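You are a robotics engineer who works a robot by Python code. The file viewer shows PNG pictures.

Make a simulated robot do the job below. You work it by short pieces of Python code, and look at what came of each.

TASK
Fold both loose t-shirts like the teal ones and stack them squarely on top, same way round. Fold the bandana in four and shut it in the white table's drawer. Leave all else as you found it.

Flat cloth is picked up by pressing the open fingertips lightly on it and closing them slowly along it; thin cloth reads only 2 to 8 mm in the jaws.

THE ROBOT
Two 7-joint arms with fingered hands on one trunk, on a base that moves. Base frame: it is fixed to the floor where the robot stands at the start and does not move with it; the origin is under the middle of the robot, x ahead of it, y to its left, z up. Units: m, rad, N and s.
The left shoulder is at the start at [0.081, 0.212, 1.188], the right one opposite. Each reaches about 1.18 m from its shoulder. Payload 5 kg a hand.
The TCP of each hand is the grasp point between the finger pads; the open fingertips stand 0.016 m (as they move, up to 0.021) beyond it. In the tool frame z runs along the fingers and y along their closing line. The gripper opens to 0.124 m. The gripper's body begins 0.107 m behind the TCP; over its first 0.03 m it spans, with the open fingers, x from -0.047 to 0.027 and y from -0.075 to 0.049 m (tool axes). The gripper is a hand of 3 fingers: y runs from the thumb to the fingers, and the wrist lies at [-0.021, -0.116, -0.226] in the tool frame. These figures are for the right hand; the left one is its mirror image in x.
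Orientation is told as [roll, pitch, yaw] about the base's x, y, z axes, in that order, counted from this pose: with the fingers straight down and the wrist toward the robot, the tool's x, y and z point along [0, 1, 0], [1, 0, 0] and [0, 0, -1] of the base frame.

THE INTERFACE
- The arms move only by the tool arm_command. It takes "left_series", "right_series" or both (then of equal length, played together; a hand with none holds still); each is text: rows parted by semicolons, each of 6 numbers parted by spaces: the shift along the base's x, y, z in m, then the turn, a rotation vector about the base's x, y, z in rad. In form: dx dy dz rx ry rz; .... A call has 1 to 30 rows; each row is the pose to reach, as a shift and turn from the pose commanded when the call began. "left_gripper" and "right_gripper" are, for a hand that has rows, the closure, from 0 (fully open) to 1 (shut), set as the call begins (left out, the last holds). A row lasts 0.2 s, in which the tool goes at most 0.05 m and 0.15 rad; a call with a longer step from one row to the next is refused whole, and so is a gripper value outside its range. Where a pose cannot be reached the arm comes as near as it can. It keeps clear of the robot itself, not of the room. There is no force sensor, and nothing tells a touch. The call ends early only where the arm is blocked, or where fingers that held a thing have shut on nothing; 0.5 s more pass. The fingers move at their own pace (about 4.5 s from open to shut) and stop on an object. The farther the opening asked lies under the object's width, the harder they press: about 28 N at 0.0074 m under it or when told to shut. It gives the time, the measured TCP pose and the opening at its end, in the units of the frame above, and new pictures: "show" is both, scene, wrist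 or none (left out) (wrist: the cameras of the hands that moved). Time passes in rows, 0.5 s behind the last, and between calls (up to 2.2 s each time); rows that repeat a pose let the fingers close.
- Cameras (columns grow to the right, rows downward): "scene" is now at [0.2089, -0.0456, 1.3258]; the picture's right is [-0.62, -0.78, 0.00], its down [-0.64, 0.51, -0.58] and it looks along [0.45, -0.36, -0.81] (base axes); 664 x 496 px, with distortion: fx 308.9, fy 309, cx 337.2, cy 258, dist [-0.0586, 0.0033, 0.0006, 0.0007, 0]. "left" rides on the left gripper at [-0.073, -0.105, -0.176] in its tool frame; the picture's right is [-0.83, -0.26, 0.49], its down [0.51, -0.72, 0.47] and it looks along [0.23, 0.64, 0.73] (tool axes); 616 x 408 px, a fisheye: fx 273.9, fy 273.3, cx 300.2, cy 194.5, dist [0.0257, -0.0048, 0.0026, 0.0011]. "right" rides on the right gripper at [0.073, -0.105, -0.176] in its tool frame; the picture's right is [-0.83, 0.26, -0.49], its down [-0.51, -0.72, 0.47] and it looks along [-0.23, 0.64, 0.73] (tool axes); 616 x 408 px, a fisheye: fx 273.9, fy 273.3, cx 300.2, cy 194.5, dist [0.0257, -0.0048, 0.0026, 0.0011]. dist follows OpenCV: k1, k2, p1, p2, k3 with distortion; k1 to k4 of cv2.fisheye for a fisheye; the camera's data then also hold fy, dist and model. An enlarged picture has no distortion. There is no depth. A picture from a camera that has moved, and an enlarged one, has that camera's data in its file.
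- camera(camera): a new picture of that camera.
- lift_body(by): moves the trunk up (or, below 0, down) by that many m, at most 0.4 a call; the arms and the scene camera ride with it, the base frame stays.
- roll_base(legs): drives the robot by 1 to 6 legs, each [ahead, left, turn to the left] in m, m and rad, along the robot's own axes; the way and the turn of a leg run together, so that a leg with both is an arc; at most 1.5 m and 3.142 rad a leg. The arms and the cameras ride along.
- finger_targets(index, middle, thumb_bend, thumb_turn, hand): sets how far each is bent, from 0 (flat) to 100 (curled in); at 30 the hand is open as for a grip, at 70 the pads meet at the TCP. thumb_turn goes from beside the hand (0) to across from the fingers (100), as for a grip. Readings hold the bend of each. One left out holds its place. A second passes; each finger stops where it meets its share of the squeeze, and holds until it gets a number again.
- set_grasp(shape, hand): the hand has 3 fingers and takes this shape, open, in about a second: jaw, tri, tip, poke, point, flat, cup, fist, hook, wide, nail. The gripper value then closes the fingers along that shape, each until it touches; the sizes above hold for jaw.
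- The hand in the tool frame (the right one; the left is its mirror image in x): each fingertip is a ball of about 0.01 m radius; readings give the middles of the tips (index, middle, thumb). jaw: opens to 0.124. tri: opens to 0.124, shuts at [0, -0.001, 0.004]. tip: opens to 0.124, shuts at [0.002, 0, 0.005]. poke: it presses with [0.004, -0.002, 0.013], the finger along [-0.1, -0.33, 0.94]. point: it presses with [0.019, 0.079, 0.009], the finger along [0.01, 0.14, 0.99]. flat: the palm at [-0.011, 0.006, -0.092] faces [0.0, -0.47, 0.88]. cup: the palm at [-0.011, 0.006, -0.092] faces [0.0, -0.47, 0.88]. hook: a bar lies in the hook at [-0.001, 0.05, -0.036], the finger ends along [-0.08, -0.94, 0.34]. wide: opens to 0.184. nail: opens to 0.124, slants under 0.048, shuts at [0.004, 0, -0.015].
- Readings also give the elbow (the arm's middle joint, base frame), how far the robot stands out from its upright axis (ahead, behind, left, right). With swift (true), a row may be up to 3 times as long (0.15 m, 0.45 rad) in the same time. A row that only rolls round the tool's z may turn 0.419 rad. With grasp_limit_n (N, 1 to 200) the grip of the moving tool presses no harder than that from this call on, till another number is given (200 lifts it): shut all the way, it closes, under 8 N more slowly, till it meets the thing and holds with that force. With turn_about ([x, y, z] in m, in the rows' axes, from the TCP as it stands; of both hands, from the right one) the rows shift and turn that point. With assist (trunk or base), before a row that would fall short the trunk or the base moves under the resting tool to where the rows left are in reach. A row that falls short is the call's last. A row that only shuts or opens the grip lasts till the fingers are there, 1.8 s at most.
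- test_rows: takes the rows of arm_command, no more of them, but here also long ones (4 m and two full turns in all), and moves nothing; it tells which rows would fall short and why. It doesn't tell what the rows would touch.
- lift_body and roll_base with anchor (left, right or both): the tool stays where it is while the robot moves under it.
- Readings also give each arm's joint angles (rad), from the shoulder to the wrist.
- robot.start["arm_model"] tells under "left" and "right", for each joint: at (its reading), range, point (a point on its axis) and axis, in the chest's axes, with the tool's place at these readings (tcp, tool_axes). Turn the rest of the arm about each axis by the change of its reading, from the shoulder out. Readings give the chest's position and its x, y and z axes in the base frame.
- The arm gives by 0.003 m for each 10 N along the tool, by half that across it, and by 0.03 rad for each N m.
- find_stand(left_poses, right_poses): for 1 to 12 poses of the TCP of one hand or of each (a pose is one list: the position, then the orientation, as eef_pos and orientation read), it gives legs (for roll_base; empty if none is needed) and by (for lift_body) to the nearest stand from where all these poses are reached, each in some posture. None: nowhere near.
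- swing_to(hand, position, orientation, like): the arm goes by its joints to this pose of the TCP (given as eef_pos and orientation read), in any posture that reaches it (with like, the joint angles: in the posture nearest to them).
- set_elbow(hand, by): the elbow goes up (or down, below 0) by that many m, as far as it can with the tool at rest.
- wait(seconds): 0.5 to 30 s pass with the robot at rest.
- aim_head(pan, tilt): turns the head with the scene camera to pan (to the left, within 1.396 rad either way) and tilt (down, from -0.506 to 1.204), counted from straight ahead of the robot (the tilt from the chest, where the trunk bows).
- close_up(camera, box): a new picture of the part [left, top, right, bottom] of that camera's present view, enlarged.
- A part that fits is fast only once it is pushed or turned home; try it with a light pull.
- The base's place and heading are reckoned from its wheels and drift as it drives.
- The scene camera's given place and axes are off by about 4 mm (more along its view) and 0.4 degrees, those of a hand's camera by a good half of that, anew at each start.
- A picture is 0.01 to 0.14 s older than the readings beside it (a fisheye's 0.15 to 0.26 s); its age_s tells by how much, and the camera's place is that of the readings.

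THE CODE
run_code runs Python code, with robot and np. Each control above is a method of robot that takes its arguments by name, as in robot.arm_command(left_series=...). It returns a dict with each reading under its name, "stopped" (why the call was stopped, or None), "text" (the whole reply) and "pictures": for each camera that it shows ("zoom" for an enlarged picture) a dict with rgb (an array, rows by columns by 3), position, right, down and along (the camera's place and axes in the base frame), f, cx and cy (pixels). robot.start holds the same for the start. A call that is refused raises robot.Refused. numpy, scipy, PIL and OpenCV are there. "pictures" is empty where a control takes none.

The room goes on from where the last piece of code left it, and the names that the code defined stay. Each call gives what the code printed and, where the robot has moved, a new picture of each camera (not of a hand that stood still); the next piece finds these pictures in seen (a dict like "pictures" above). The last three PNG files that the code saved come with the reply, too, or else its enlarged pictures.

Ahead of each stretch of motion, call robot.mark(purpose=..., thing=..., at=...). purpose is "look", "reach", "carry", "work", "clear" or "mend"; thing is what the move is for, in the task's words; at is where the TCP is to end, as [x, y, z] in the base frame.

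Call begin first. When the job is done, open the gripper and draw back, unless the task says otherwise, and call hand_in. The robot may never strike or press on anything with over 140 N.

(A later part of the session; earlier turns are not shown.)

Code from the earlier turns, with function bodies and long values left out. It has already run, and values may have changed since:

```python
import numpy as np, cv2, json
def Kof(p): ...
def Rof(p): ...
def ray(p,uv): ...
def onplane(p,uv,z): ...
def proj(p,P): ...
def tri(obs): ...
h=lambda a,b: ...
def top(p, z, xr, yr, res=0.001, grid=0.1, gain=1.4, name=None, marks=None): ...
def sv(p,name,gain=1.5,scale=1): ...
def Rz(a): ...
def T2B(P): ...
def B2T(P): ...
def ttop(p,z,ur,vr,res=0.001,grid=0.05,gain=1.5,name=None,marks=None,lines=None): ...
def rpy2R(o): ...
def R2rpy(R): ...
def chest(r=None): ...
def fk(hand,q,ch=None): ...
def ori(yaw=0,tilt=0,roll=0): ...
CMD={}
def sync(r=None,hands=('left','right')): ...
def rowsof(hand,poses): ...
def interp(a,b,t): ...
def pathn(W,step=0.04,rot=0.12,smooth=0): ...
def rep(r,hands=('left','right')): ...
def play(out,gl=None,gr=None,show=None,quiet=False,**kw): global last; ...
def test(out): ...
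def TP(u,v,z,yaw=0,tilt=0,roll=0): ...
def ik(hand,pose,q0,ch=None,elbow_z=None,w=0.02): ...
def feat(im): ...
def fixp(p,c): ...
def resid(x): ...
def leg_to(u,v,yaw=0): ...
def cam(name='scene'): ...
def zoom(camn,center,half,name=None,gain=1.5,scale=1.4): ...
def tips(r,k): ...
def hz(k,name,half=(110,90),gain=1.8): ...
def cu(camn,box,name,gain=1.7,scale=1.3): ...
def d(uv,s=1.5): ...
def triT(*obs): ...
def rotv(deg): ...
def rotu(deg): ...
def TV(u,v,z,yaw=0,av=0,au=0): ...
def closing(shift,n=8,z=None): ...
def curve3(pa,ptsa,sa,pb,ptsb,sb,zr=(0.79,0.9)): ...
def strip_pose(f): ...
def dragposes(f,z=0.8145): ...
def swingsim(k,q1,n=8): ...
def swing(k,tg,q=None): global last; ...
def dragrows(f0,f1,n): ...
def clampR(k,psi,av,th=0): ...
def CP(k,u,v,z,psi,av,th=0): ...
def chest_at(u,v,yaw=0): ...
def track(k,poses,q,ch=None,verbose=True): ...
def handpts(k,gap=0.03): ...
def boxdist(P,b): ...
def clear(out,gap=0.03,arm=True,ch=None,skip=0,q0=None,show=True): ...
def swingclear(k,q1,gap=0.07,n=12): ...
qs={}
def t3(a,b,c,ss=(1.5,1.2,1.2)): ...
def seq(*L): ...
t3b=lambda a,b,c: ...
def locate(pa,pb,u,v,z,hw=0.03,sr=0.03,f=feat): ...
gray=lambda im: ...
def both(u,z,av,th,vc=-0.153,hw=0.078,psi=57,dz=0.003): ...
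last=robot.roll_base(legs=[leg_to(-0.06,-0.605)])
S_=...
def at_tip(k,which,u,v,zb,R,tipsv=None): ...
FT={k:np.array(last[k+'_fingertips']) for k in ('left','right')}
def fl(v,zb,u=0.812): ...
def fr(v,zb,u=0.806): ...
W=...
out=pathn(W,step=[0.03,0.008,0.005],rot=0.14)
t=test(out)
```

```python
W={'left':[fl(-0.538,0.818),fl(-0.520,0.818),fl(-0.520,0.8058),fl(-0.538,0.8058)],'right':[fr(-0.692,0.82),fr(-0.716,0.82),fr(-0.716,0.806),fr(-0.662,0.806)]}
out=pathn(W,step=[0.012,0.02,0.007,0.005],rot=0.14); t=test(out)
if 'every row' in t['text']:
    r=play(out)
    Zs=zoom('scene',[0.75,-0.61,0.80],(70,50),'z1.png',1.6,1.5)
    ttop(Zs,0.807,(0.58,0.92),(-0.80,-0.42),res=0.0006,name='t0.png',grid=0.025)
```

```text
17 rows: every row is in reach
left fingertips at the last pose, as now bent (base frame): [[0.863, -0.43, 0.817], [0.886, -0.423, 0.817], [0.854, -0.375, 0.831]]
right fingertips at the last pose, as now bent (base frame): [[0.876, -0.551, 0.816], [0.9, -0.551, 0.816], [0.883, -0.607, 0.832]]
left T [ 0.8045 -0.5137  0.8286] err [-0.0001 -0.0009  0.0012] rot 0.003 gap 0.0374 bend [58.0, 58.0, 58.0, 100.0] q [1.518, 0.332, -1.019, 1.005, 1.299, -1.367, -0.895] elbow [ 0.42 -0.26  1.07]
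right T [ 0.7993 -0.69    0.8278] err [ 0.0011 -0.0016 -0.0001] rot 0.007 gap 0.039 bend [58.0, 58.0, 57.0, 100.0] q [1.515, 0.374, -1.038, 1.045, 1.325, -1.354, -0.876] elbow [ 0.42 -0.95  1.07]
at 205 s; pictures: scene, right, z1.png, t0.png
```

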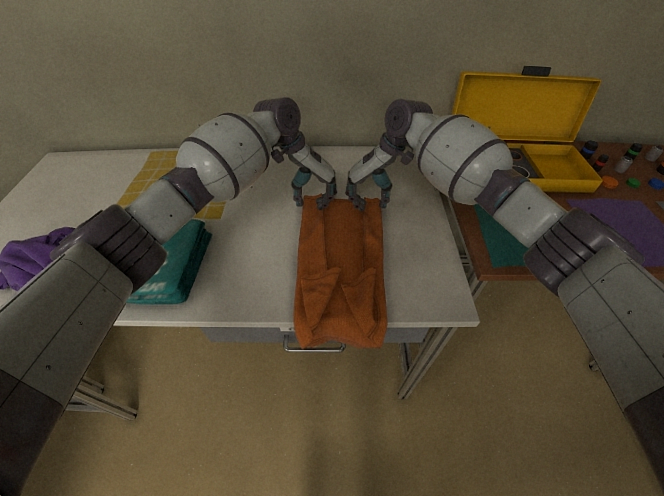

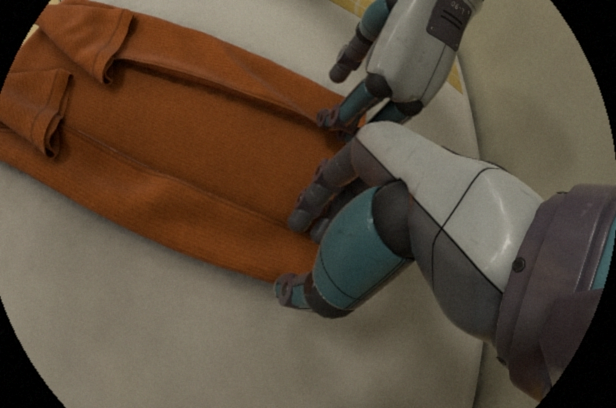

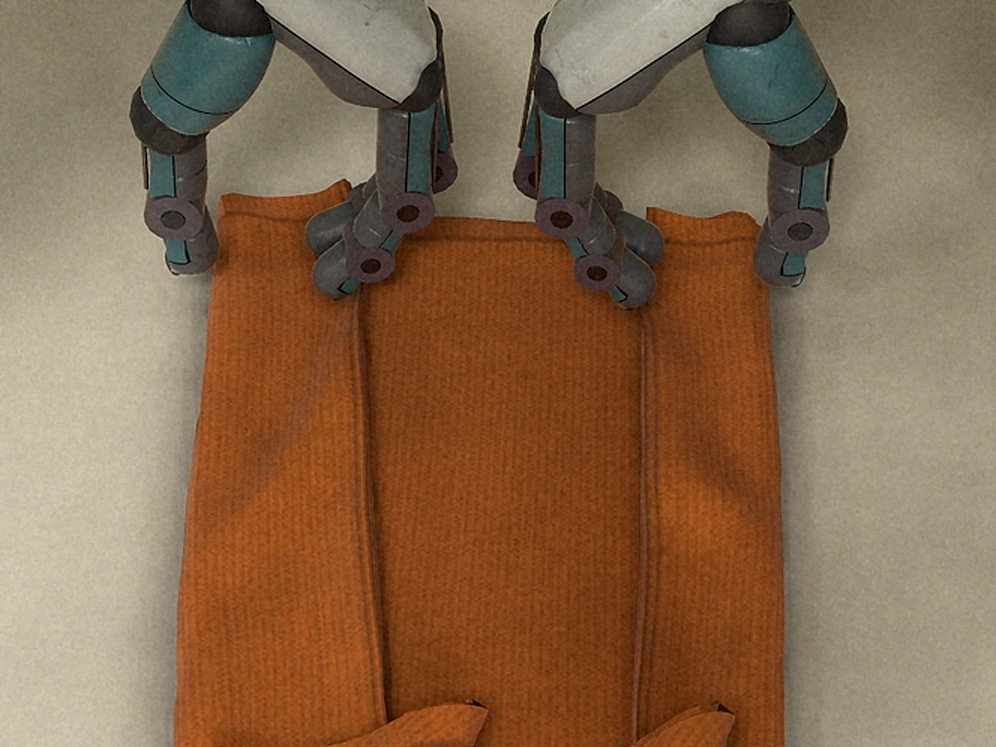

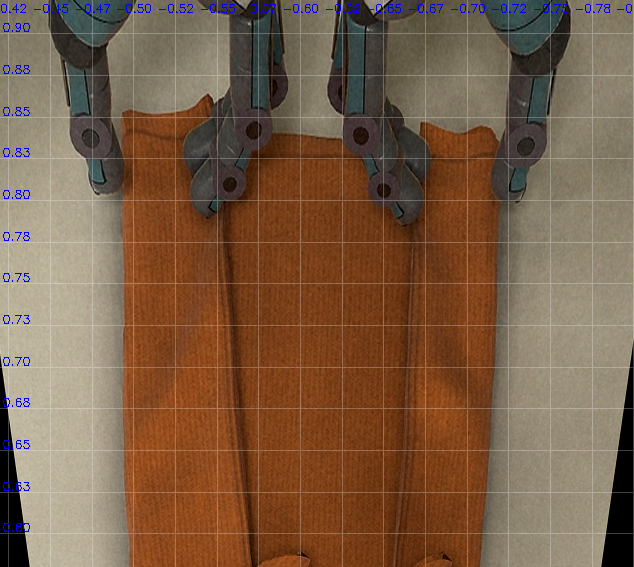

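```python
robot.mark(purpose='reach',thing='orange t-shirt, hem corners',at=list(T2B([0.804,-0.52,0.8135])))
W={'left':[TP(0.80,-0.512,0.85,-70,-8),TP(0.804,-0.519,0.845,-12,2),TP(0.804,-0.519,0.8135,-12,2)],'right':[TP(0.795,-0.695,0.85,70,-8),TP(0.792,-0.695,0.845,12,2),TP(0.792,-0.695,0.8135,12,2)]}
out=pathn(W,step=[0.012,0.03,0.009],rot=0.14); t=test(out); clear(out,skip=3)
if 'every row' in t['text']:
    r=play(out,gl=0.61,gr=0.61); print(tips(r,'left'),tips(r,'right'))
    zoom('scene',[0.78,-0.61,0.80],(70,50),'z1.png',1.6,1.3)
    robot.mark(purpose='work',thing='orange t-shirt, fold in half',at=list(T2B([0.76,-0.52,0.86])))
    r=play(closing({'left':-0.02,'right':-0.02},n=12),gl=1,gr=1)
    pl,pr=B2T(CMD['left'][0]),B2T(CMD['right'][0])
    out=pathn({'left':[TP(pl[0],pl[1],0.83,-12,3),TP(pl[0]-0.02,pl[1],0.875,-12,14)],'right':[TP(pr[0],pr[1],0.83,12,3),TP(pr[0]-0.02,pr[1],0.875,12,14)]},step=[0.006,0.015])
    r=play(out)
    zoom('scene',[0.72,-0.61,0.82],(80,60),'z2.png',1.6,1.3); hz('right','z3.png',(150,120))
```

```text
14 rows: every row is in reach
left fingertips at the last pose, as now bent (base frame): [[0.891, -0.42, 0.81], [0.893, -0.396, 0.81], [0.835, -0.407, 0.809]]
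right fingertips at the last pose, as now bent (base frame): [[0.902, -0.566, 0.809], [0.911, -0.589, 0.809], [0.851, -0.595, 0.809]]
left clear {'table': (0.032, 13, 7)} ik worst 0.0 q end [ 1.24  0.44 -0.88  1.47  0.52 -1.15  0.55]
right clear {'table': (0.032, 13, 7)} ik worst 0.0 q end [ 1.23  0.51 -0.89  1.52  0.54 -1.15  0.57]
left T [ 0.8034 -0.5205  0.8179] err [-0.0004 -0.0016  0.0044] rot 0.002 gap 0.0478 bend [55.0, 55.0, 55.0, 100.0] q [1.269, 0.457, -0.923, 1.468, 0.543, -1.141, 0.579] elbow [ 0.34 -0.2   0.99]
right T [ 0.7917 -0.6968  0.8178] err [-0.     -0.0018  0.0043] rot 0.005 gap 0.0476 bend [55.0, 55.0, 56.0, 100.0] q [1.257, 0.524, -0.932, 1.52, 0.571, -1.127, 0.595] elbow [ 0.33 -1.02  1.  ]
[[ 0.8341 -0.537   0.8136]
 [ 0.8392 -0.5118  0.8136]
 [ 0.7697 -0.5127  0.8136]] [[ 0.8231 -0.6806  0.8136]
 [ 0.8283 -0.7038  0.8139]
 [ 0.7581 -0.7046  0.8136]]
left T [ 0.7837 -0.5166  0.8181] err [-0.0005 -0.0019  0.005 ] rot 0.003 gap 0.0 bend [69.0, 71.0, 68.0, 100.0] q [1.241, 0.487, -0.916, 1.536, 0.532, -1.161, 0.602] elbow [ 0.33 -0.19  0.99]
right T [ 0.7725 -0.6998  0.8182] err [ 0.0001 -0.0006  0.0051] rot 0.007 gap 0.0 bend [70.0, 71.0, 69.0, 100.0] q [1.229, 0.552, -0.925, 1.587, 0.557, -1.145, 0.62] elbow [ 0.32 -1.04  0.99]
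left T [ 0.7639 -0.5156  0.876 ] err [-0.0004 -0.0008  0.001 ] rot 0.007 gap 0.0 bend [69.0, 71.0, 68.0, 100.0] q [1.182, 0.572, -0.885, 1.759, 0.382, -1.11, 0.714] elbow [ 0.3  -0.15  0.98]
right T [ 0.7529 -0.7004  0.875 ] err [ 0.0007 -0.0012  0.    ] rot 0.004 gap 0.0 bend [69.0, 71.0, 70.0, 100.0] q [1.166, 0.637, -0.887, 1.801, 0.396, -1.089, 0.742] elbow [ 0.29 -1.07  0.99]
at 214 s; pictures: scene, right, left, z1.png, z2.png, z3.png
```

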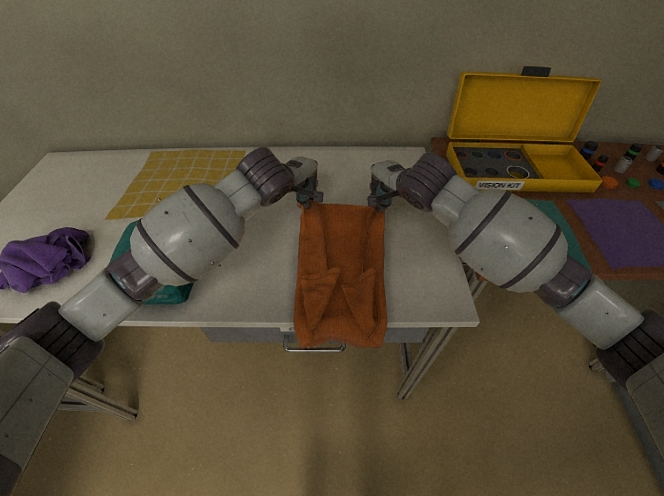

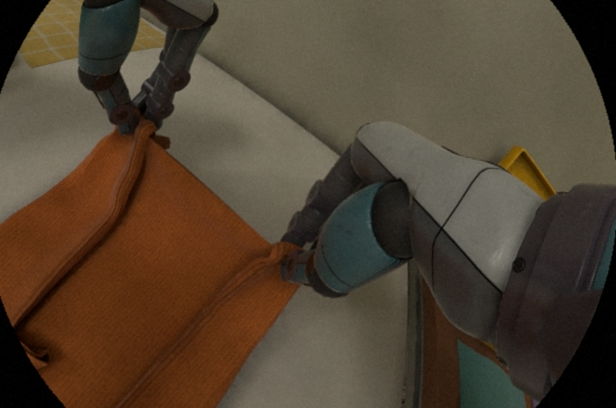

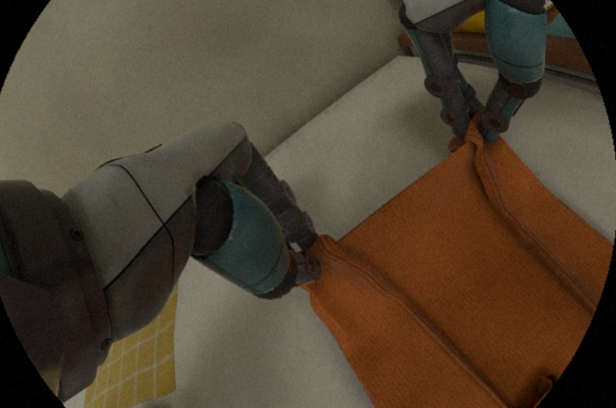

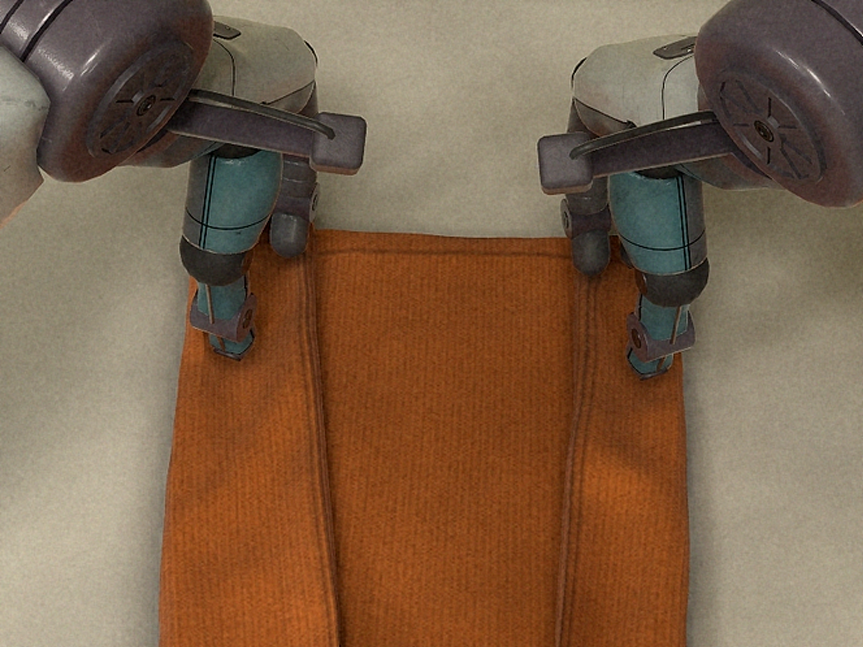

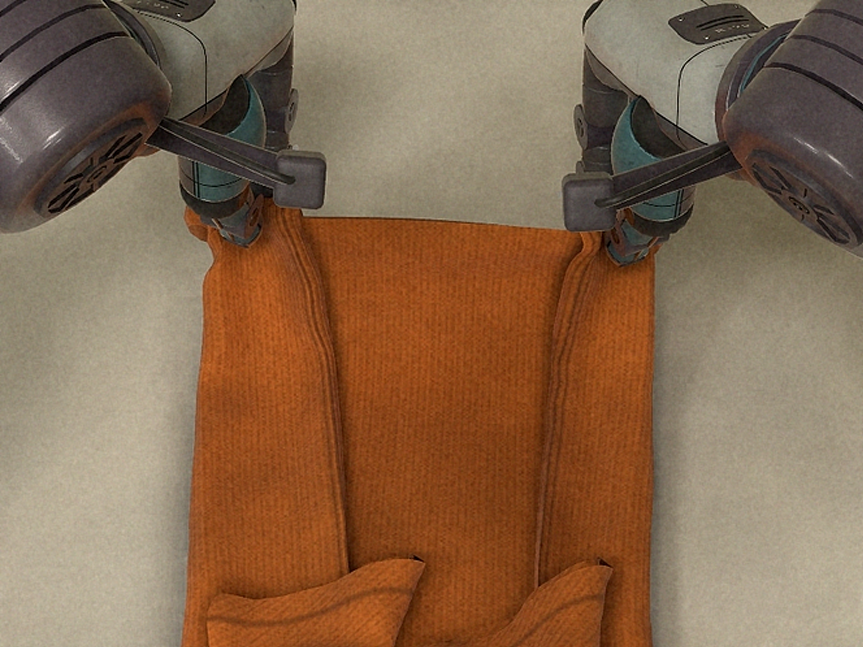

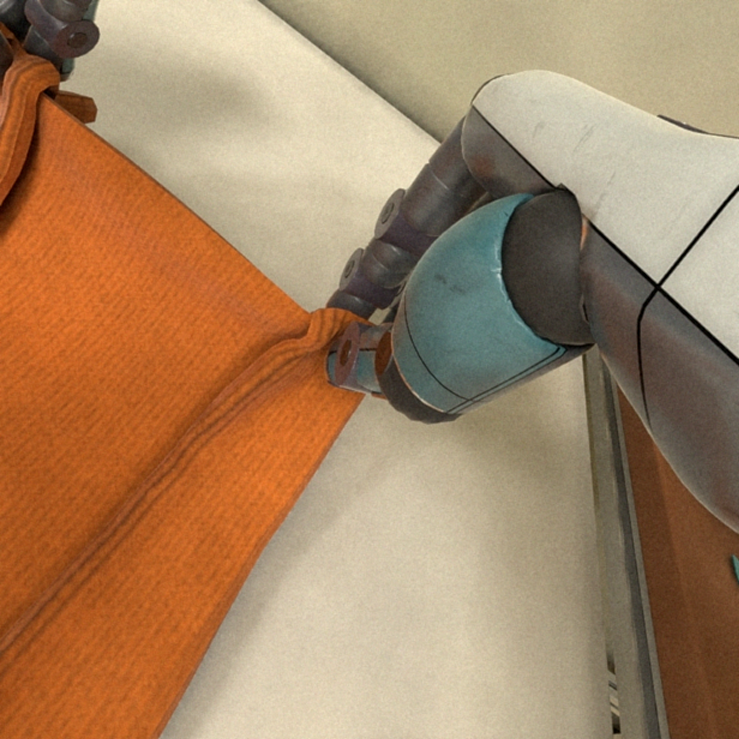

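```python
def bv(u,z,av,du=0.0,vl=-0.515,vr=-0.692,yaw=12): return {'left':TV(u+du,vl,z,-yaw,av),'right':TV(u-du,vr,z,yaw,av)}
robot.mark(purpose='work',thing='orange t-shirt, fold in half',at=list(T2B([0.455,-0.515,0.85])))
out=pathn(seq(bv(0.70,0.925,28,0.004,vr=-0.697),bv(0.61,0.955,45,0.002),bv(0.525,0.93,60),bv(0.475,0.88,70),bv(0.455,0.85,72)),step=0.022,rot=0.11,smooth=2); t=test(out); clear(out,gap=0)
if 'every row' in t['text']:
    r=play(out)
    Zs=zoom('scene',[0.52,-0.60,0.82],(90,70),'z1.png',1.6,1.4)
    hz('left','z2.png',(160,130));hz('right','z3.png',(160,130))
```

```text
20 rows: every row is in reach
left fingertips at the last pose, as now bent (base frame): [[0.526, -0.465, 0.853], [0.523, -0.441, 0.857], [0.517, -0.454, 0.836]]
right fingertips at the last pose, as now bent (base frame): [[0.551, -0.622, 0.853], [0.555, -0.646, 0.855], [0.545, -0.635, 0.836]]
left clear {'table': (0.029, 19, 2)} ik worst 0.0 q end [ 0.41  0.75 -1.05  2.14 -1.67 -1.07  1.68]
right clear {'table': (0.029, 19, 2)} ik worst 0.0 q end [ 0.4   0.78 -1.04  2.15 -1.67 -1.09  1.7 ]
left T [ 0.4543 -0.5162  0.8514] err [-0.0005 -0.0013  0.0014] rot 0.005 gap 0.0 bend [69.0, 71.0, 68.0, 100.0] q [0.382, 0.744, -1.014, 2.142, -1.682, -1.045, 1.682] elbow [ 0.   -0.09  0.9 ]
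right T [ 0.4551 -0.6939  0.8494] err [ 0.0004 -0.0019 -0.0006] rot 0.006 gap 0.0 bend [68.0, 71.0, 70.0, 100.0] q [0.374, 0.775, -1.005, 2.143, -1.684, -1.061, 1.71] elbow [ 0.   -1.12  0.91]
at 219 s; pictures: scene, right, left, z1.png, z2.png, z3.png
```

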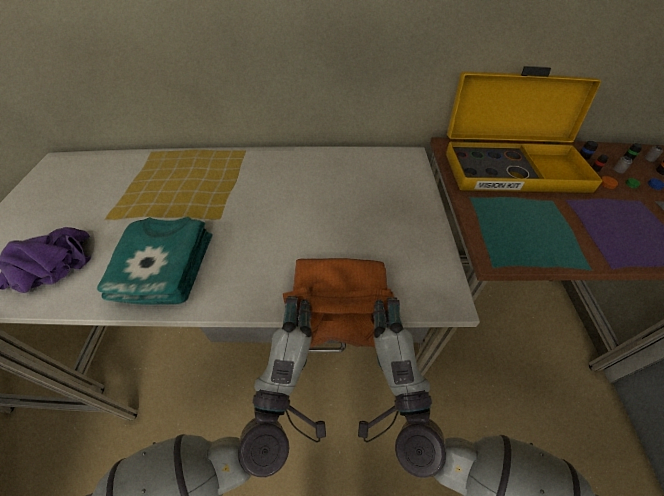

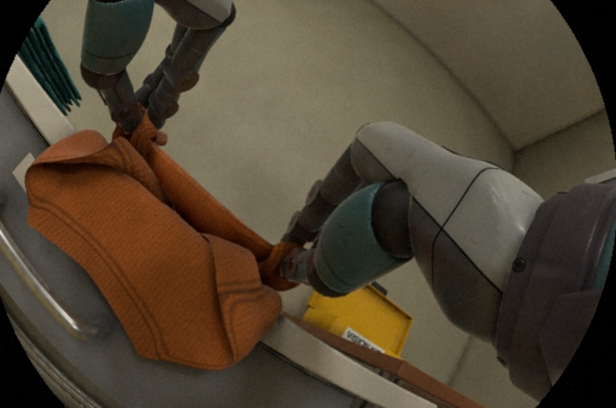

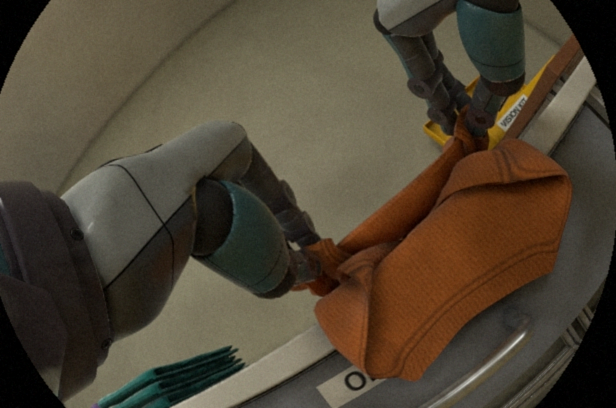

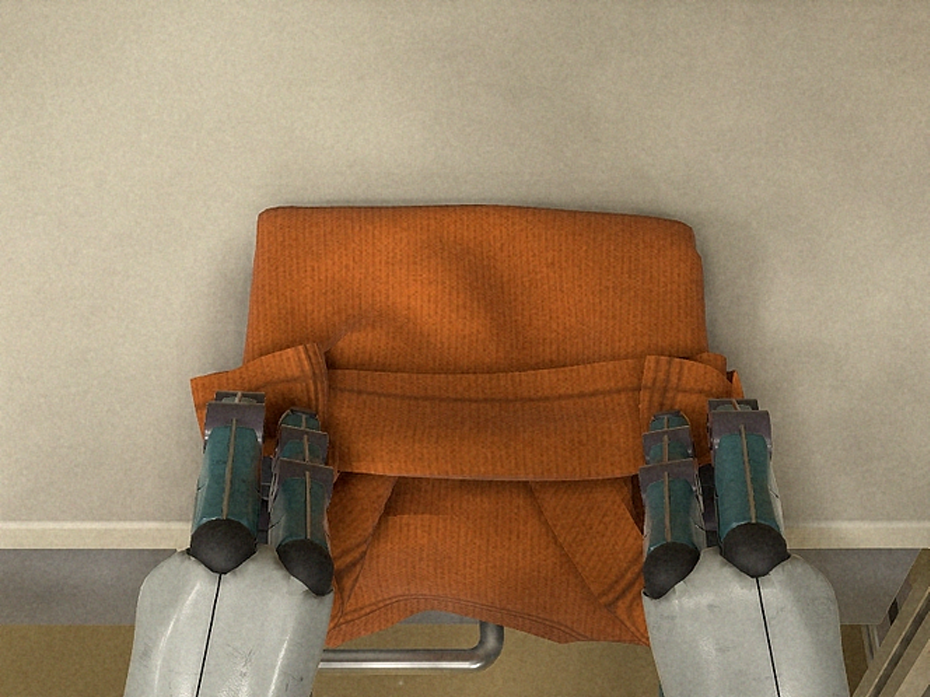

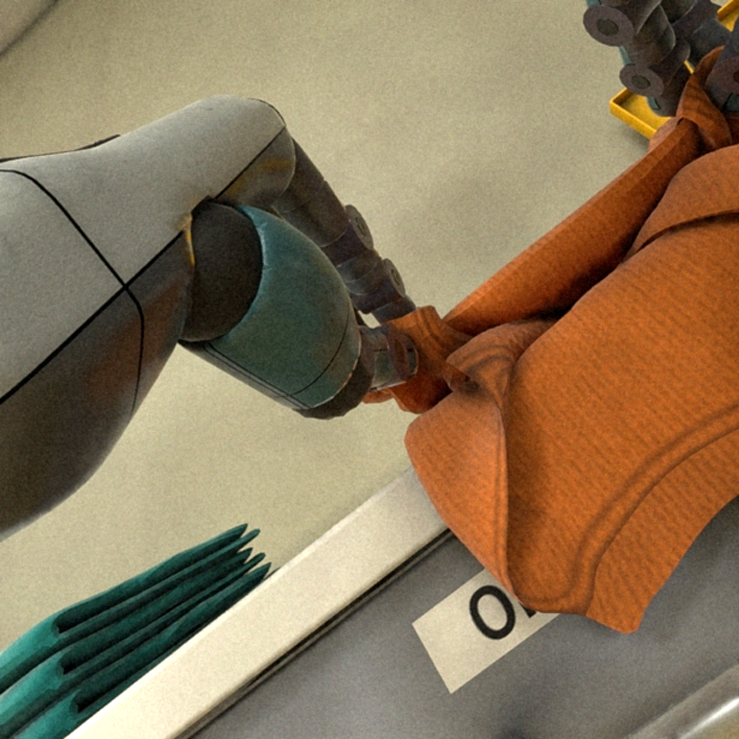

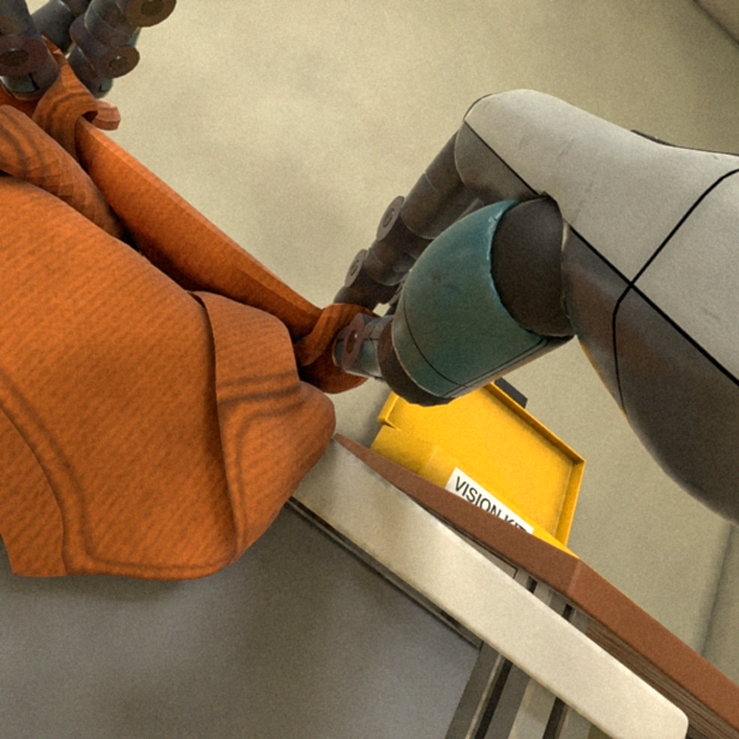

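```python
Zl=hz('left','z2.png',(160,130));Zr=hz('right','z3.png',(160,130))
t3c=lambda a,b,c:t3(a,b,c,(1.4,1.2,1.2))
print('neck L',t3c(None,None,None) if 0 else '')
Pl,Pr=cam('left'),cam('right')
print('neckL',triT((Pl,(415,380)),(Pr,(28,222))),'neckR',triT((Pl,(553,272)),(Pr,(136,357))))
print('cornerL',triT((Pl,(368,374)),(Pr,(27,172))),'cornerR',triT((Pl,(568,175)),(Pr,(232,366))))
ttop(Zs,0.815,(0.36,0.68),(-0.78,-0.42),res=0.0005,name='t0.png',grid=0.025)
```

```text
neck L 
neckL (array([ 0.4181, -0.5339,  0.7319]), array([0.0023, 0.0023])) neckR (array([ 0.4249, -0.6429,  0.7195]), array([0.0015, 0.0015]))
cornerL (array([ 0.4039, -0.5179,  0.7557]), array([0.0022, 0.0022])) cornerR (array([ 0.4084, -0.6886,  0.7569]), array([0.0009, 0.0009]))
at 219 s; pictures: z2.png, z3.png, t0.png
```

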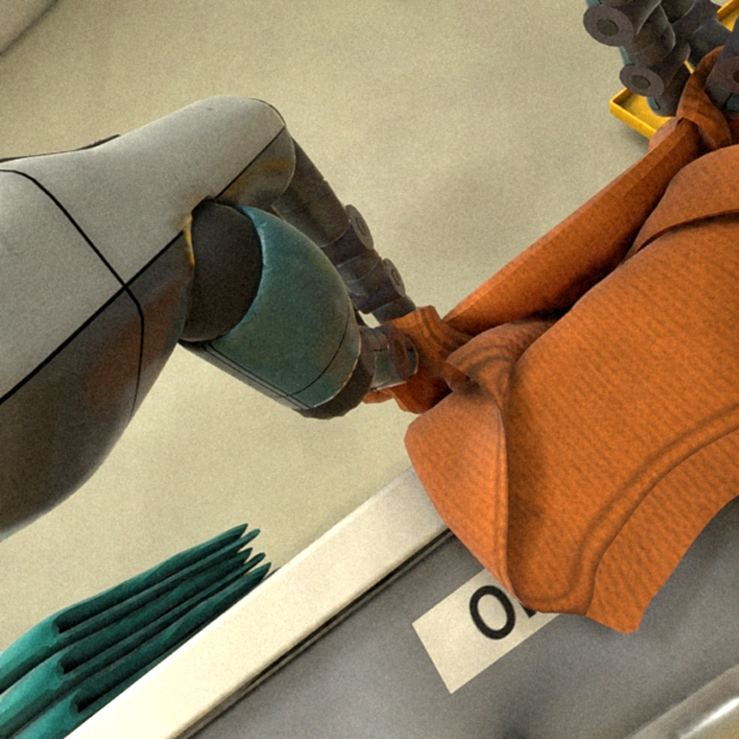

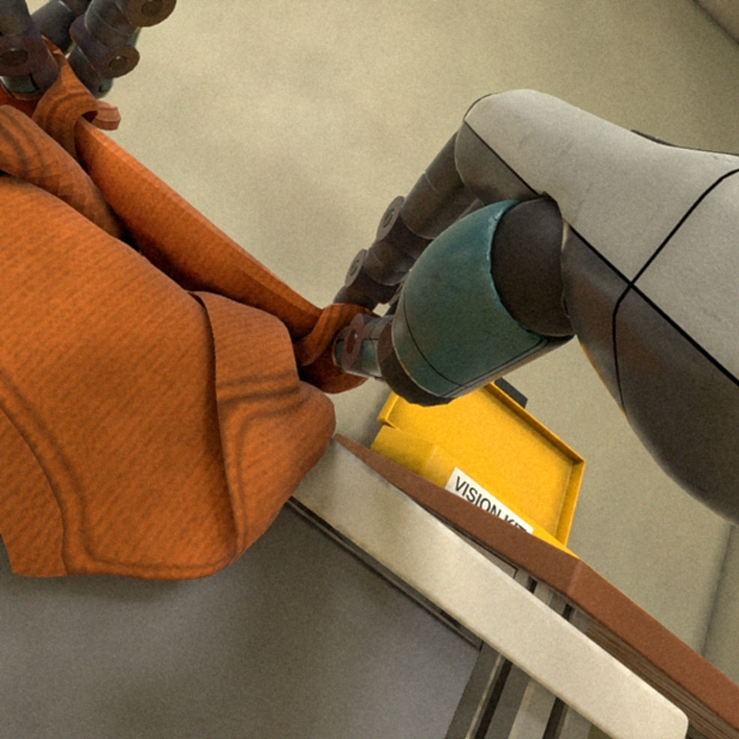

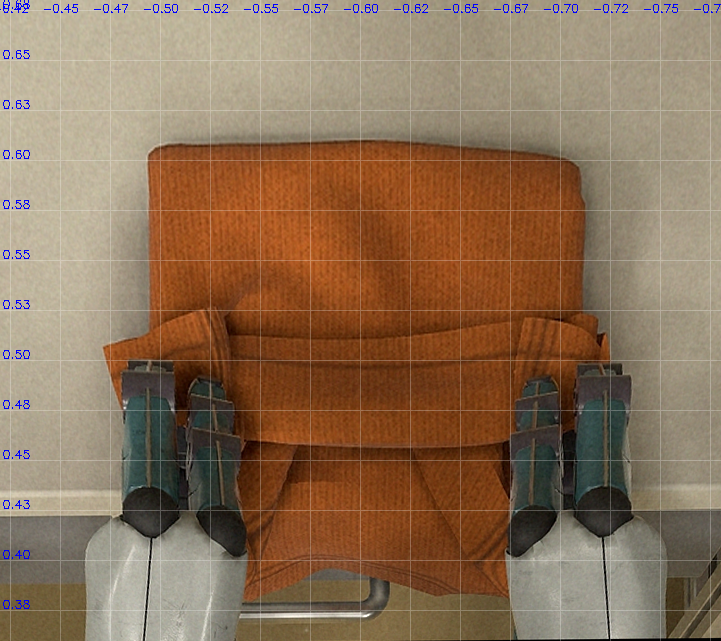

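```python
out=pathn(seq(bv(0.44,0.84,75,vl=-0.522,vr=-0.688)),step=0.008)
r=play(out,quiet=True)
robot.mark(purpose='clear',thing='orange t-shirt, hem',at=list(T2B([0.45,-0.52,0.90])))
out=pathn(seq(bv(0.437,0.845,72,vl=-0.522,vr=-0.688),bv(0.405,0.852,65,vl=-0.522,vr=-0.688),bv(0.43,0.90,40,vl=-0.515,vr=-0.695,yaw=20),bv(0.50,0.895,22,vl=-0.515,vr=-0.695,yaw=25)),step=[0.0015,0.012,0.025,0.025],rot=0.13); t=test(out)
if 'every row' in t['text']:
    r=play(out,gl=0.8,gr=0.8)
    Zs=zoom('scene',[0.50,-0.60,0.82],(90,70),'z1.png',1.6,1.4)
    Zl=zoom('left',[0.47,-0.60,0.82],(130,110),'z2.png',1.6,1.3);Zr=zoom('right',[0.47,-0.60,0.82],(130,110),'z3.png',1.6,1.3)
```

```text
14 rows: left hand would fall short: row 11, 12, 13 (row 11: joint 4 at its end (1 is at the shoulder); short by 0.01 m and 0.087 rad; another posture of the arm reaches the last pose; with assist the robot looks for a place from which the rows are in reach)
right hand would fall short: row 11, 12, 13 (row 11: joint 4 at its end (1 is at the shoulder); short by 0.011 m and 0.087 rad; another posture of the arm reaches the last pose; with assist the robot looks for a place from which the rows are in reach)
left fingertips at the last pose, as now bent (base frame): [[0.568, -0.459, 0.891], [0.571, -0.436, 0.896], [0.552, -0.446, 0.888]]
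right fingertips at the last pose, as now bent (base frame): [[0.593, -0.617, 0.89], [0.603, -0.641, 0.894], [0.582, -0.634, 0.887]]
at 220 s; pictures: scene, right, left
```

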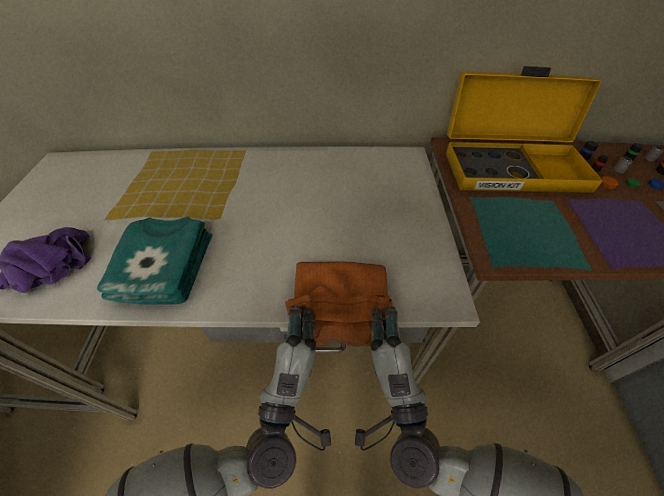

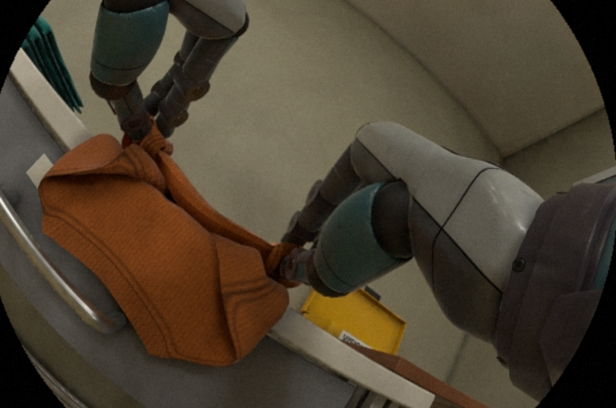

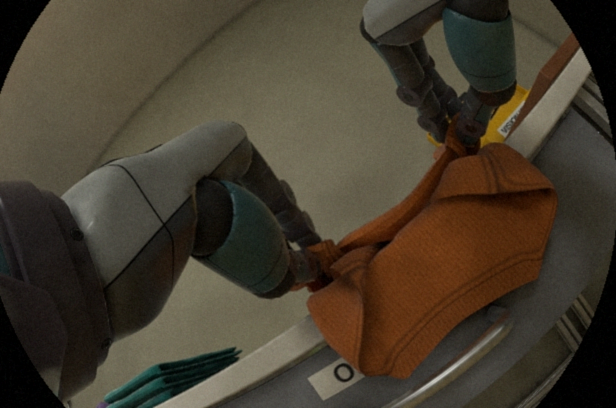

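```python
S_=seq(bv(0.437,0.845,72,vl=-0.522,vr=-0.688),bv(0.405,0.852,68,vl=-0.522,vr=-0.688))
S_['left']+= [TP(0.42,-0.50,0.895,-45,58),TP(0.49,-0.51,0.89,-75,35)]; S_['right']+=[TP(0.42,-0.71,0.895,45,58),TP(0.49,-0.70,0.89,75,35)]
out=pathn(S_,step=[0.0015,0.012,0.025,0.025],rot=0.13); t=test(out); clear(out)
if 'every row' in t['text']:
    r=play(out,gl=0.8,gr=0.8)
    Zs=zoom('scene',[0.50,-0.60,0.82],(90,70),'z1.png',1.6,1.4)
    Zl=zoom('left',[0.47,-0.60,0.82],(130,110),'z2.png',1.6,1.3);Zr=zoom('right',[0.47,-0.60,0.82],(130,110),'z3.png',1.6,1.3)
```

```text
19 rows: left hand would fall short: row 18, 19 (row 18: joint 3, 7 at its end (1 is at the shoulder); short by 0.004 m and 0.035 rad; another posture of the arm reaches the last pose; with assist the robot looks for a place from which the rows are in reach)
right hand would fall short: row 18, 19 (row 18: joint 3, 7 at its end (1 is at the shoulder); short by 0.008 m and 0.087 rad; another posture of the arm reaches the last pose; with assist the robot looks for a place from which the rows are in reach)
left fingertips at the last pose, as now bent (base frame): [[0.548, -0.458, 0.889], [0.569, -0.446, 0.89], [0.548, -0.439, 0.88]]
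right fingertips at the last pose, as now bent (base frame): [[0.574, -0.625, 0.889], [0.598, -0.631, 0.888], [0.58, -0.642, 0.88]]
left clear {'table': (0.007, 0, 2), 'drawer': (0.032, 0, 2)} ik worst 0.0254 q end [ 2.22  0.95 -2.54  2.15 -1.8  -0.39  2.97]
right clear {'table': (0.007, 0, 2), 'drawer': (0.032, 0, 2)} ik worst 0.0293 q end [ 2.22  1.   -2.54  2.16 -1.82 -0.37  2.97]
at 220 s; pictures: scene
```

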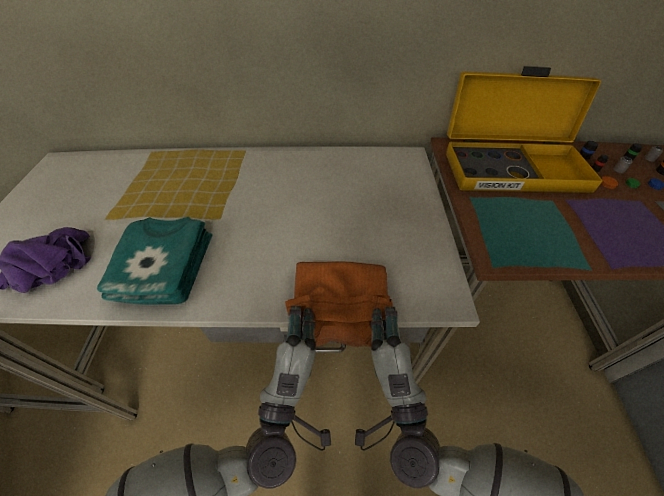

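```python
S_=seq(bv(0.437,0.845,72,vl=-0.522,vr=-0.688),bv(0.405,0.852,68,vl=-0.522,vr=-0.688))
S_['left']+= [TP(0.43,-0.47,0.925,-50,50)]; S_['right']+=[TP(0.43,-0.74,0.925,50,50)]
out=pathn(S_,step=[0.0015,0.012,0.025],rot=0.13); t=test(out)
if 'every row' in t['text']:
    r=play(out,gl=0.8,gr=0.8)
    Zs=zoom('scene',[0.50,-0.60,0.82],(90,70),'z1.png',1.6,1.4)
    Zl=zoom('left',[0.47,-0.60,0.82],(130,110),'z2.png',1.6,1.3);Zr=zoom('right',[0.47,-0.60,0.82],(130,110),'z3.png',1.6,1.3)
    for k,tg in (('left',TP(0.50,-0.50,0.92,-75,35)),('right',TP(0.50,-0.71,0.92,75,35))):
        q,e,er,el=ik(k,tg,np.array([1.8,1.2,-2.1,2.1,1.3,0.4,-0.1]),w=0.02); qs[k]=q; print(q.round(2),e); swingsim(k,q,7); swingclear(k,q)
```

```text
14 rows: every row is in reach
left fingertips at the last pose, as now bent (base frame): [[0.487, -0.428, 0.927], [0.501, -0.408, 0.926], [0.482, -0.413, 0.913]]
right fingertips at the last pose, as now bent (base frame): [[0.525, -0.671, 0.926], [0.545, -0.687, 0.924], [0.525, -0.687, 0.913]]
left T [ 0.4287 -0.4711  0.9262] err [-0.0011 -0.0013  0.0012] rot 0.007 gap 0.0268 bend [62.0, 62.0, 61.0, 100.0] q [0.639, 1.332, -0.948, 2.346, -1.738, -0.293, 2.625] elbow [0.05 0.07 1.14]
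right T [ 0.43   -0.7419  0.9243] err [ 0.0003 -0.0019 -0.0007] rot 0.006 gap 0.0276 bend [62.0, 62.0, 61.0, 100.0] q [0.646, 1.381, -0.967, 2.335, -1.815, -0.333, 2.728] elbow [ 0.05 -1.27  1.16]
[ 2.3   0.98 -2.54  2.08  0.82  0.43  0.42] 2.522112705772382e-05
0.0 tcp [ 0.428 -0.472  0.926] wrist [ 0.29 -0.27  0.98] elbow [0.05 0.07 1.14] z-axis [ 0.49 -0.59 -0.64]
0.17 tcp [ 0.436 -0.494  0.884] wrist [ 0.31 -0.29  0.97] elbow [0.09 0.06 1.12] z-axis [ 0.38 -0.55 -0.74]
0.33 tcp [ 0.426 -0.522  0.857] wrist [ 0.34 -0.31  0.97] elbow [0.14 0.05 1.13] z-axis [ 0.24 -0.53 -0.81]
0.5 tcp [ 0.413 -0.542  0.849] wrist [ 0.37 -0.33  0.97] elbow [0.19 0.04 1.15] z-axis [ 0.1  -0.53 -0.84]
0.67 tcp [ 0.413 -0.547  0.859] wrist [ 0.4  -0.33  0.99] elbow [0.23 0.03 1.2 ] z-axis [ 0.02 -0.54 -0.84]
0.83 tcp [ 0.44  -0.535  0.883] wrist [ 0.43 -0.31  1.01] elbow [0.26 0.01 1.26] z-axis [ 0.03 -0.55 -0.83]
1.0 tcp [ 0.5  -0.5   0.92] wrist [ 0.46 -0.28  1.04] elbow [0.28 0.   1.33] z-axis [ 0.15 -0.55 -0.82]
left swing clear {'table': (0.034, 4, 2), 'drawer': (0.057, 4, 2)}
[ 2.31  1.03 -2.54  2.08  0.74  0.43  0.49] 2.975746053873126e-05
0.0 tcp [ 0.43  -0.742  0.925] wrist [ 0.29 -0.94  0.98] elbow [ 0.05 -1.27  1.16] z-axis [ 0.49  0.58 -0.65]
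0.17 tcp [ 0.444 -0.728  0.88 ] wrist [ 0.31 -0.93  0.97] elbow [ 0.09 -1.27  1.14] z-axis [ 0.4   0.52 -0.75]
0.33 tcp [ 0.437 -0.703  0.85 ] wrist [ 0.34 -0.91  0.97] elbow [ 0.13 -1.25  1.14] z-axis [ 0.26  0.5  -0.83]
0.5 tcp [ 0.425 -0.683  0.84 ] wrist [ 0.37 -0.89  0.97] elbow [ 0.18 -1.24  1.16] z-axis [ 0.13  0.49 -0.86]
0.67 tcp [ 0.423 -0.674  0.851] wrist [ 0.4  -0.89  0.99] elbow [ 0.22 -1.23  1.2 ] z-axis [ 0.04  0.51 -0.86]
0.83 tcp [ 0.446 -0.682  0.878] wrist [ 0.43 -0.9   1.01] elbow [ 0.25 -1.22  1.26] z-axis [ 0.04  0.54 -0.84]
1.0 tcp [ 0.5  -0.71  0.92] wrist [ 0.46 -0.93  1.04] elbow [ 0.26 -1.21  1.32] z-axis [ 0.15  0.55 -0.82]
right swing clear {'table': (0.022, 4, 2), 'drawer': (0.045, 4, 2)}
at 223 s; pictures: scene, right, left, z1.png, z2.png, z3.png
```

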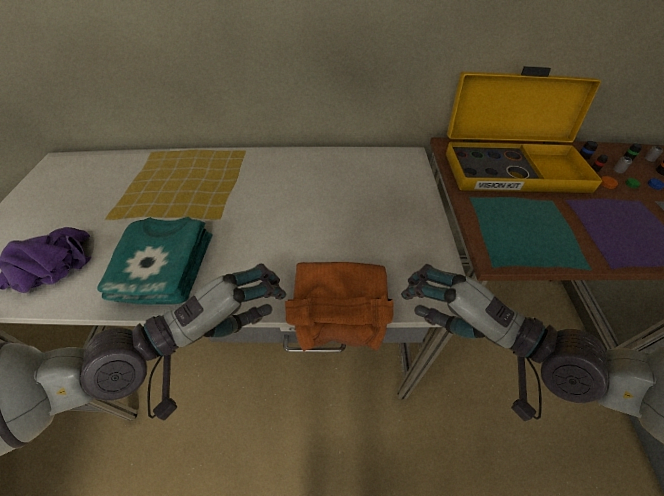

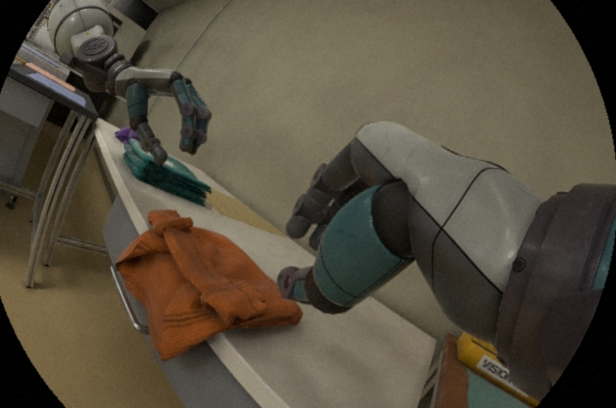

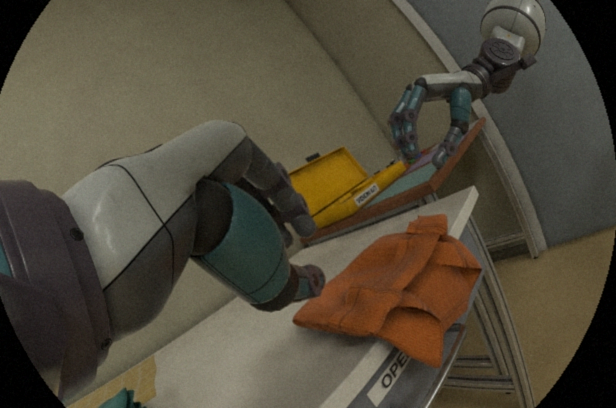

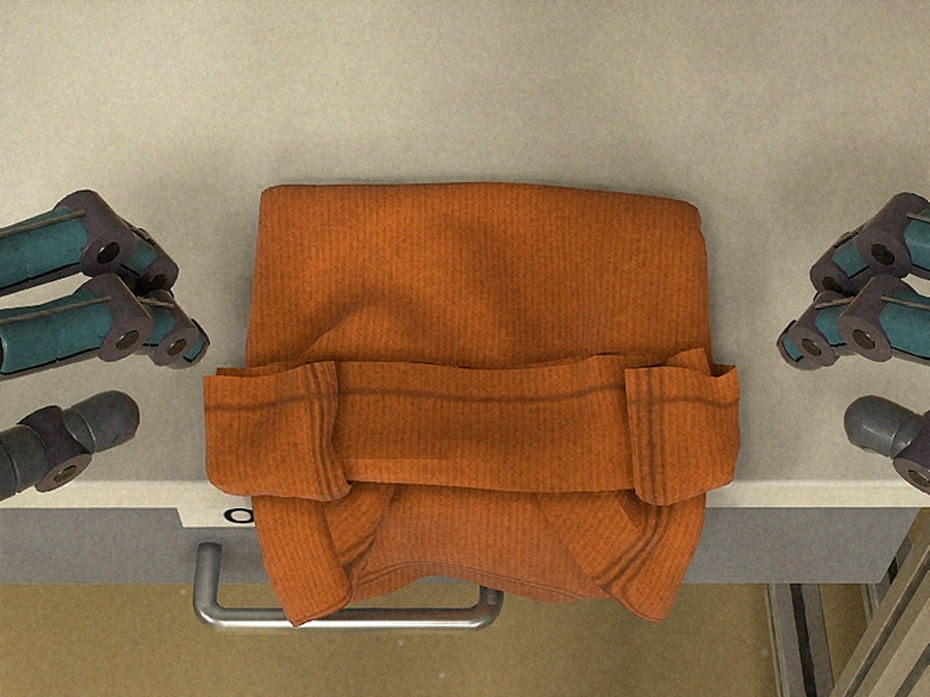

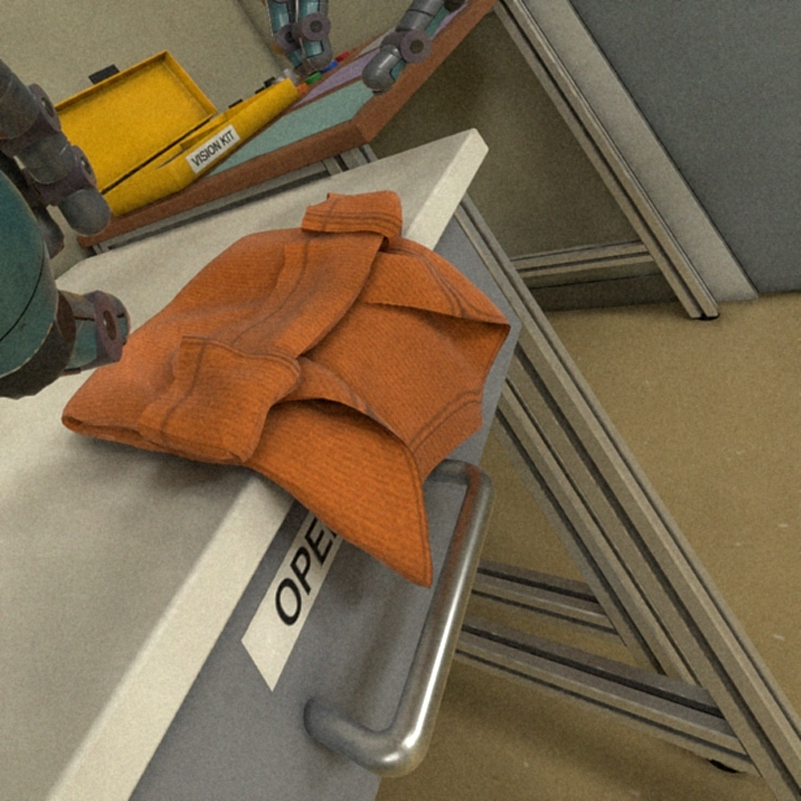

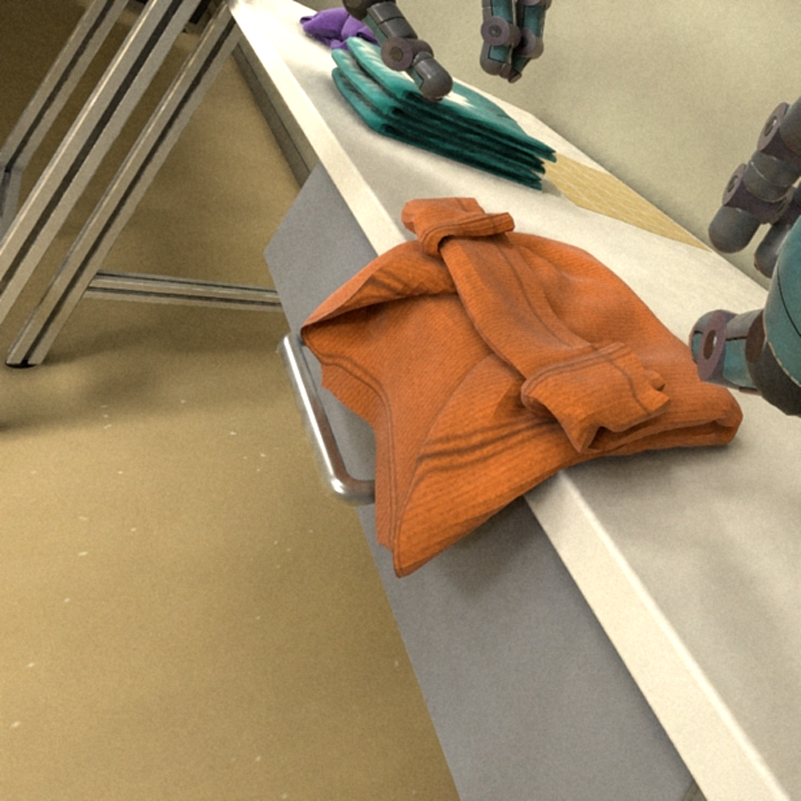

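```python
t3d=lambda a,b,c:t3(a,b,c,(1.4,1.3,1.3))
print('seam L',t3d((335,362),(513,218),(182,338)))
print('seam R',t3d((626,368),(617,343),(305,229)))
print('outer L',t3d((204,377),(475,198),(140,432)))
print('outer R',t3d((737,367),(668,400),(328,194)))
print('apex L',t3d((345,495),(430,252),(300,368)))
print('apex R',t3d((640,500),(525,385),(388,236)))
print('fold L',t3d((265,190),None,(65,415)),'fold R',t3d((698,208),(738,420),None))
print('collar corner L',t3d((294,626),(301,331),(428,586)),'R',t3d((660,620),(400,575),(509,326)))
print('hem stitch mid');curve3(Zs,[(400,398),(480,399),(560,392)],1.4,Zr,[(495,237),(512,270),(530,305),(555,335),(575,348)],1.3,(0.8,0.87))
```

```text
seam L (array([ 0.476 , -0.5368,  0.8518]), array([0.0062, 0.0037, 0.0051]))
seam R (array([ 0.4775, -0.6667,  0.8434]), array([0.0017, 0.0038, 0.0031]))
outer L (array([ 0.4743, -0.4827,  0.8398]), array([0.0028, 0.0053, 0.004 ]))
outer R (array([ 0.4781, -0.7136,  0.8449]), array([0.0028, 0.0017, 0.0021]))
apex L (array([ 0.4277, -0.5465,  0.8225]), array([0.0024, 0.0022, 0.0015]))
apex R (array([ 0.4284, -0.671 ,  0.8223]), array([0.0041, 0.0022, 0.0028]))
fold L (array([ 0.5871, -0.4992,  0.8227]), array([0.0001, 0.0001])) fold R (array([ 0.5753, -0.7092,  0.8253]), array([0.0008, 0.0008]))
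collar corner L (array([ 0.4008, -0.5184,  0.7451]), array([0.0037, 0.0024, 0.0025])) R (array([ 0.4054, -0.6871,  0.7447]), array([0.0024, 0.0018, 0.001 ]))
hem stitch mid
(400, 398) [ 0.463  -0.5702  0.8388] 0.1
(480, 399) [ 0.4688 -0.6048  0.8283] 0.2
(560, 392) [ 0.4724 -0.6399  0.8286] 0.1
at 223 s; pictures: none, as the robot has not moved
```

```python
FTc={'left':np.array([[-0.008,0.013,0.005],[0.016,0.013,0.005],[0,-0.014,0.004]]),'right':np.array([[0.008,0.013,0.005],[-0.016,0.013,0.005],[0,-0.014,0.004]])}
def hold(k,gap,zb,tilt,u=0.532):
    T=FTc[k].copy(); T[:2,1]=gap/2+0.01; T[2,1]=-gap/2-0.01
    return at_tip(k,'f',u,-0.525 if k=='left' else -0.680,zb,ori(-14 if k=='left' else 14,tilt),T)
robot.mark(purpose='work',thing='orange t-shirt, turn the hem out',at=list(hold('left',0.006,0.816,-8)[0]))
W={'left':[TP(0.54,-0.49,0.905,-35,15),hold('left',0.006,0.86,-8),hold('left',0.006,0.817,-8)],'right':[TP(0.54,-0.72,0.905,35,15),hold('right',0.006,0.86,-8),hold('right',0.006,0.817,-8)]}
out=pathn(W,step=[0.035,0.03,0.012],rot=0.14); t=test(out); clear(out,gap=0)
if 'every row' in t['text']:
    r=play(out,gl=0.95,gr=0.95); print(tips(r,'left'),tips(r,'right'))
    hz('left','z2.png',(150,120));hz('right','z3.png',(150,120))
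```

```text
13 rows: every row is in reach
left fingertips at the last pose, as now bent (base frame): [[0.603, -0.469, 0.827], [0.605, -0.446, 0.827], [0.559, -0.456, 0.835]]
right fingertips at the last pose, as now bent (base frame): [[0.623, -0.594, 0.826], [0.632, -0.616, 0.827], [0.584, -0.619, 0.834]]
left clear {'table': (0.017, 12, 0), 'drawer': (0.039, 12, 0)} ik worst 0.0002 q end [ 1.79  0.79 -1.82  2.17  0.72 -1.17  1.34]
right clear {'table': (0.017, 12, 0), 'drawer': (0.039, 12, 0)} ik worst 0.0002 q end [ 1.78  0.83 -1.8   2.17  0.71 -1.18  1.33]
left T [ 0.5178 -0.5272  0.8344] err [-0.0013 -0.0014  0.0006] rot 0.003 gap 0.0042 bend [68.0, 68.0, 69.0, 100.0] q [1.595, 0.812, -1.59, 2.169, 0.691, -1.276, 1.223] elbow [ 0.33 -0.06  1.13]
right T [ 0.5196 -0.6806  0.8337] err [ 0.0006 -0.0015 -0.0001] rot 0.007 gap 0.0054 bend [68.0, 68.0, 68.0, 100.0] q [1.531, 0.846, -1.515, 2.175, 0.686, -1.281, 1.175] elbow [ 0.31 -1.14  1.12]
[[ 0.5261 -0.5382  0.828 ]
 [ 0.5334 -0.5146  0.8277]
 [ 0.5039 -0.5238  0.8318]] [[ 0.5295 -0.6702  0.8269]
 [ 0.5349 -0.6924  0.827 ]
 [ 0.505  -0.6845  0.8314]]
at 228 s; pictures: scene, right, left, z2.png, z3.png
```

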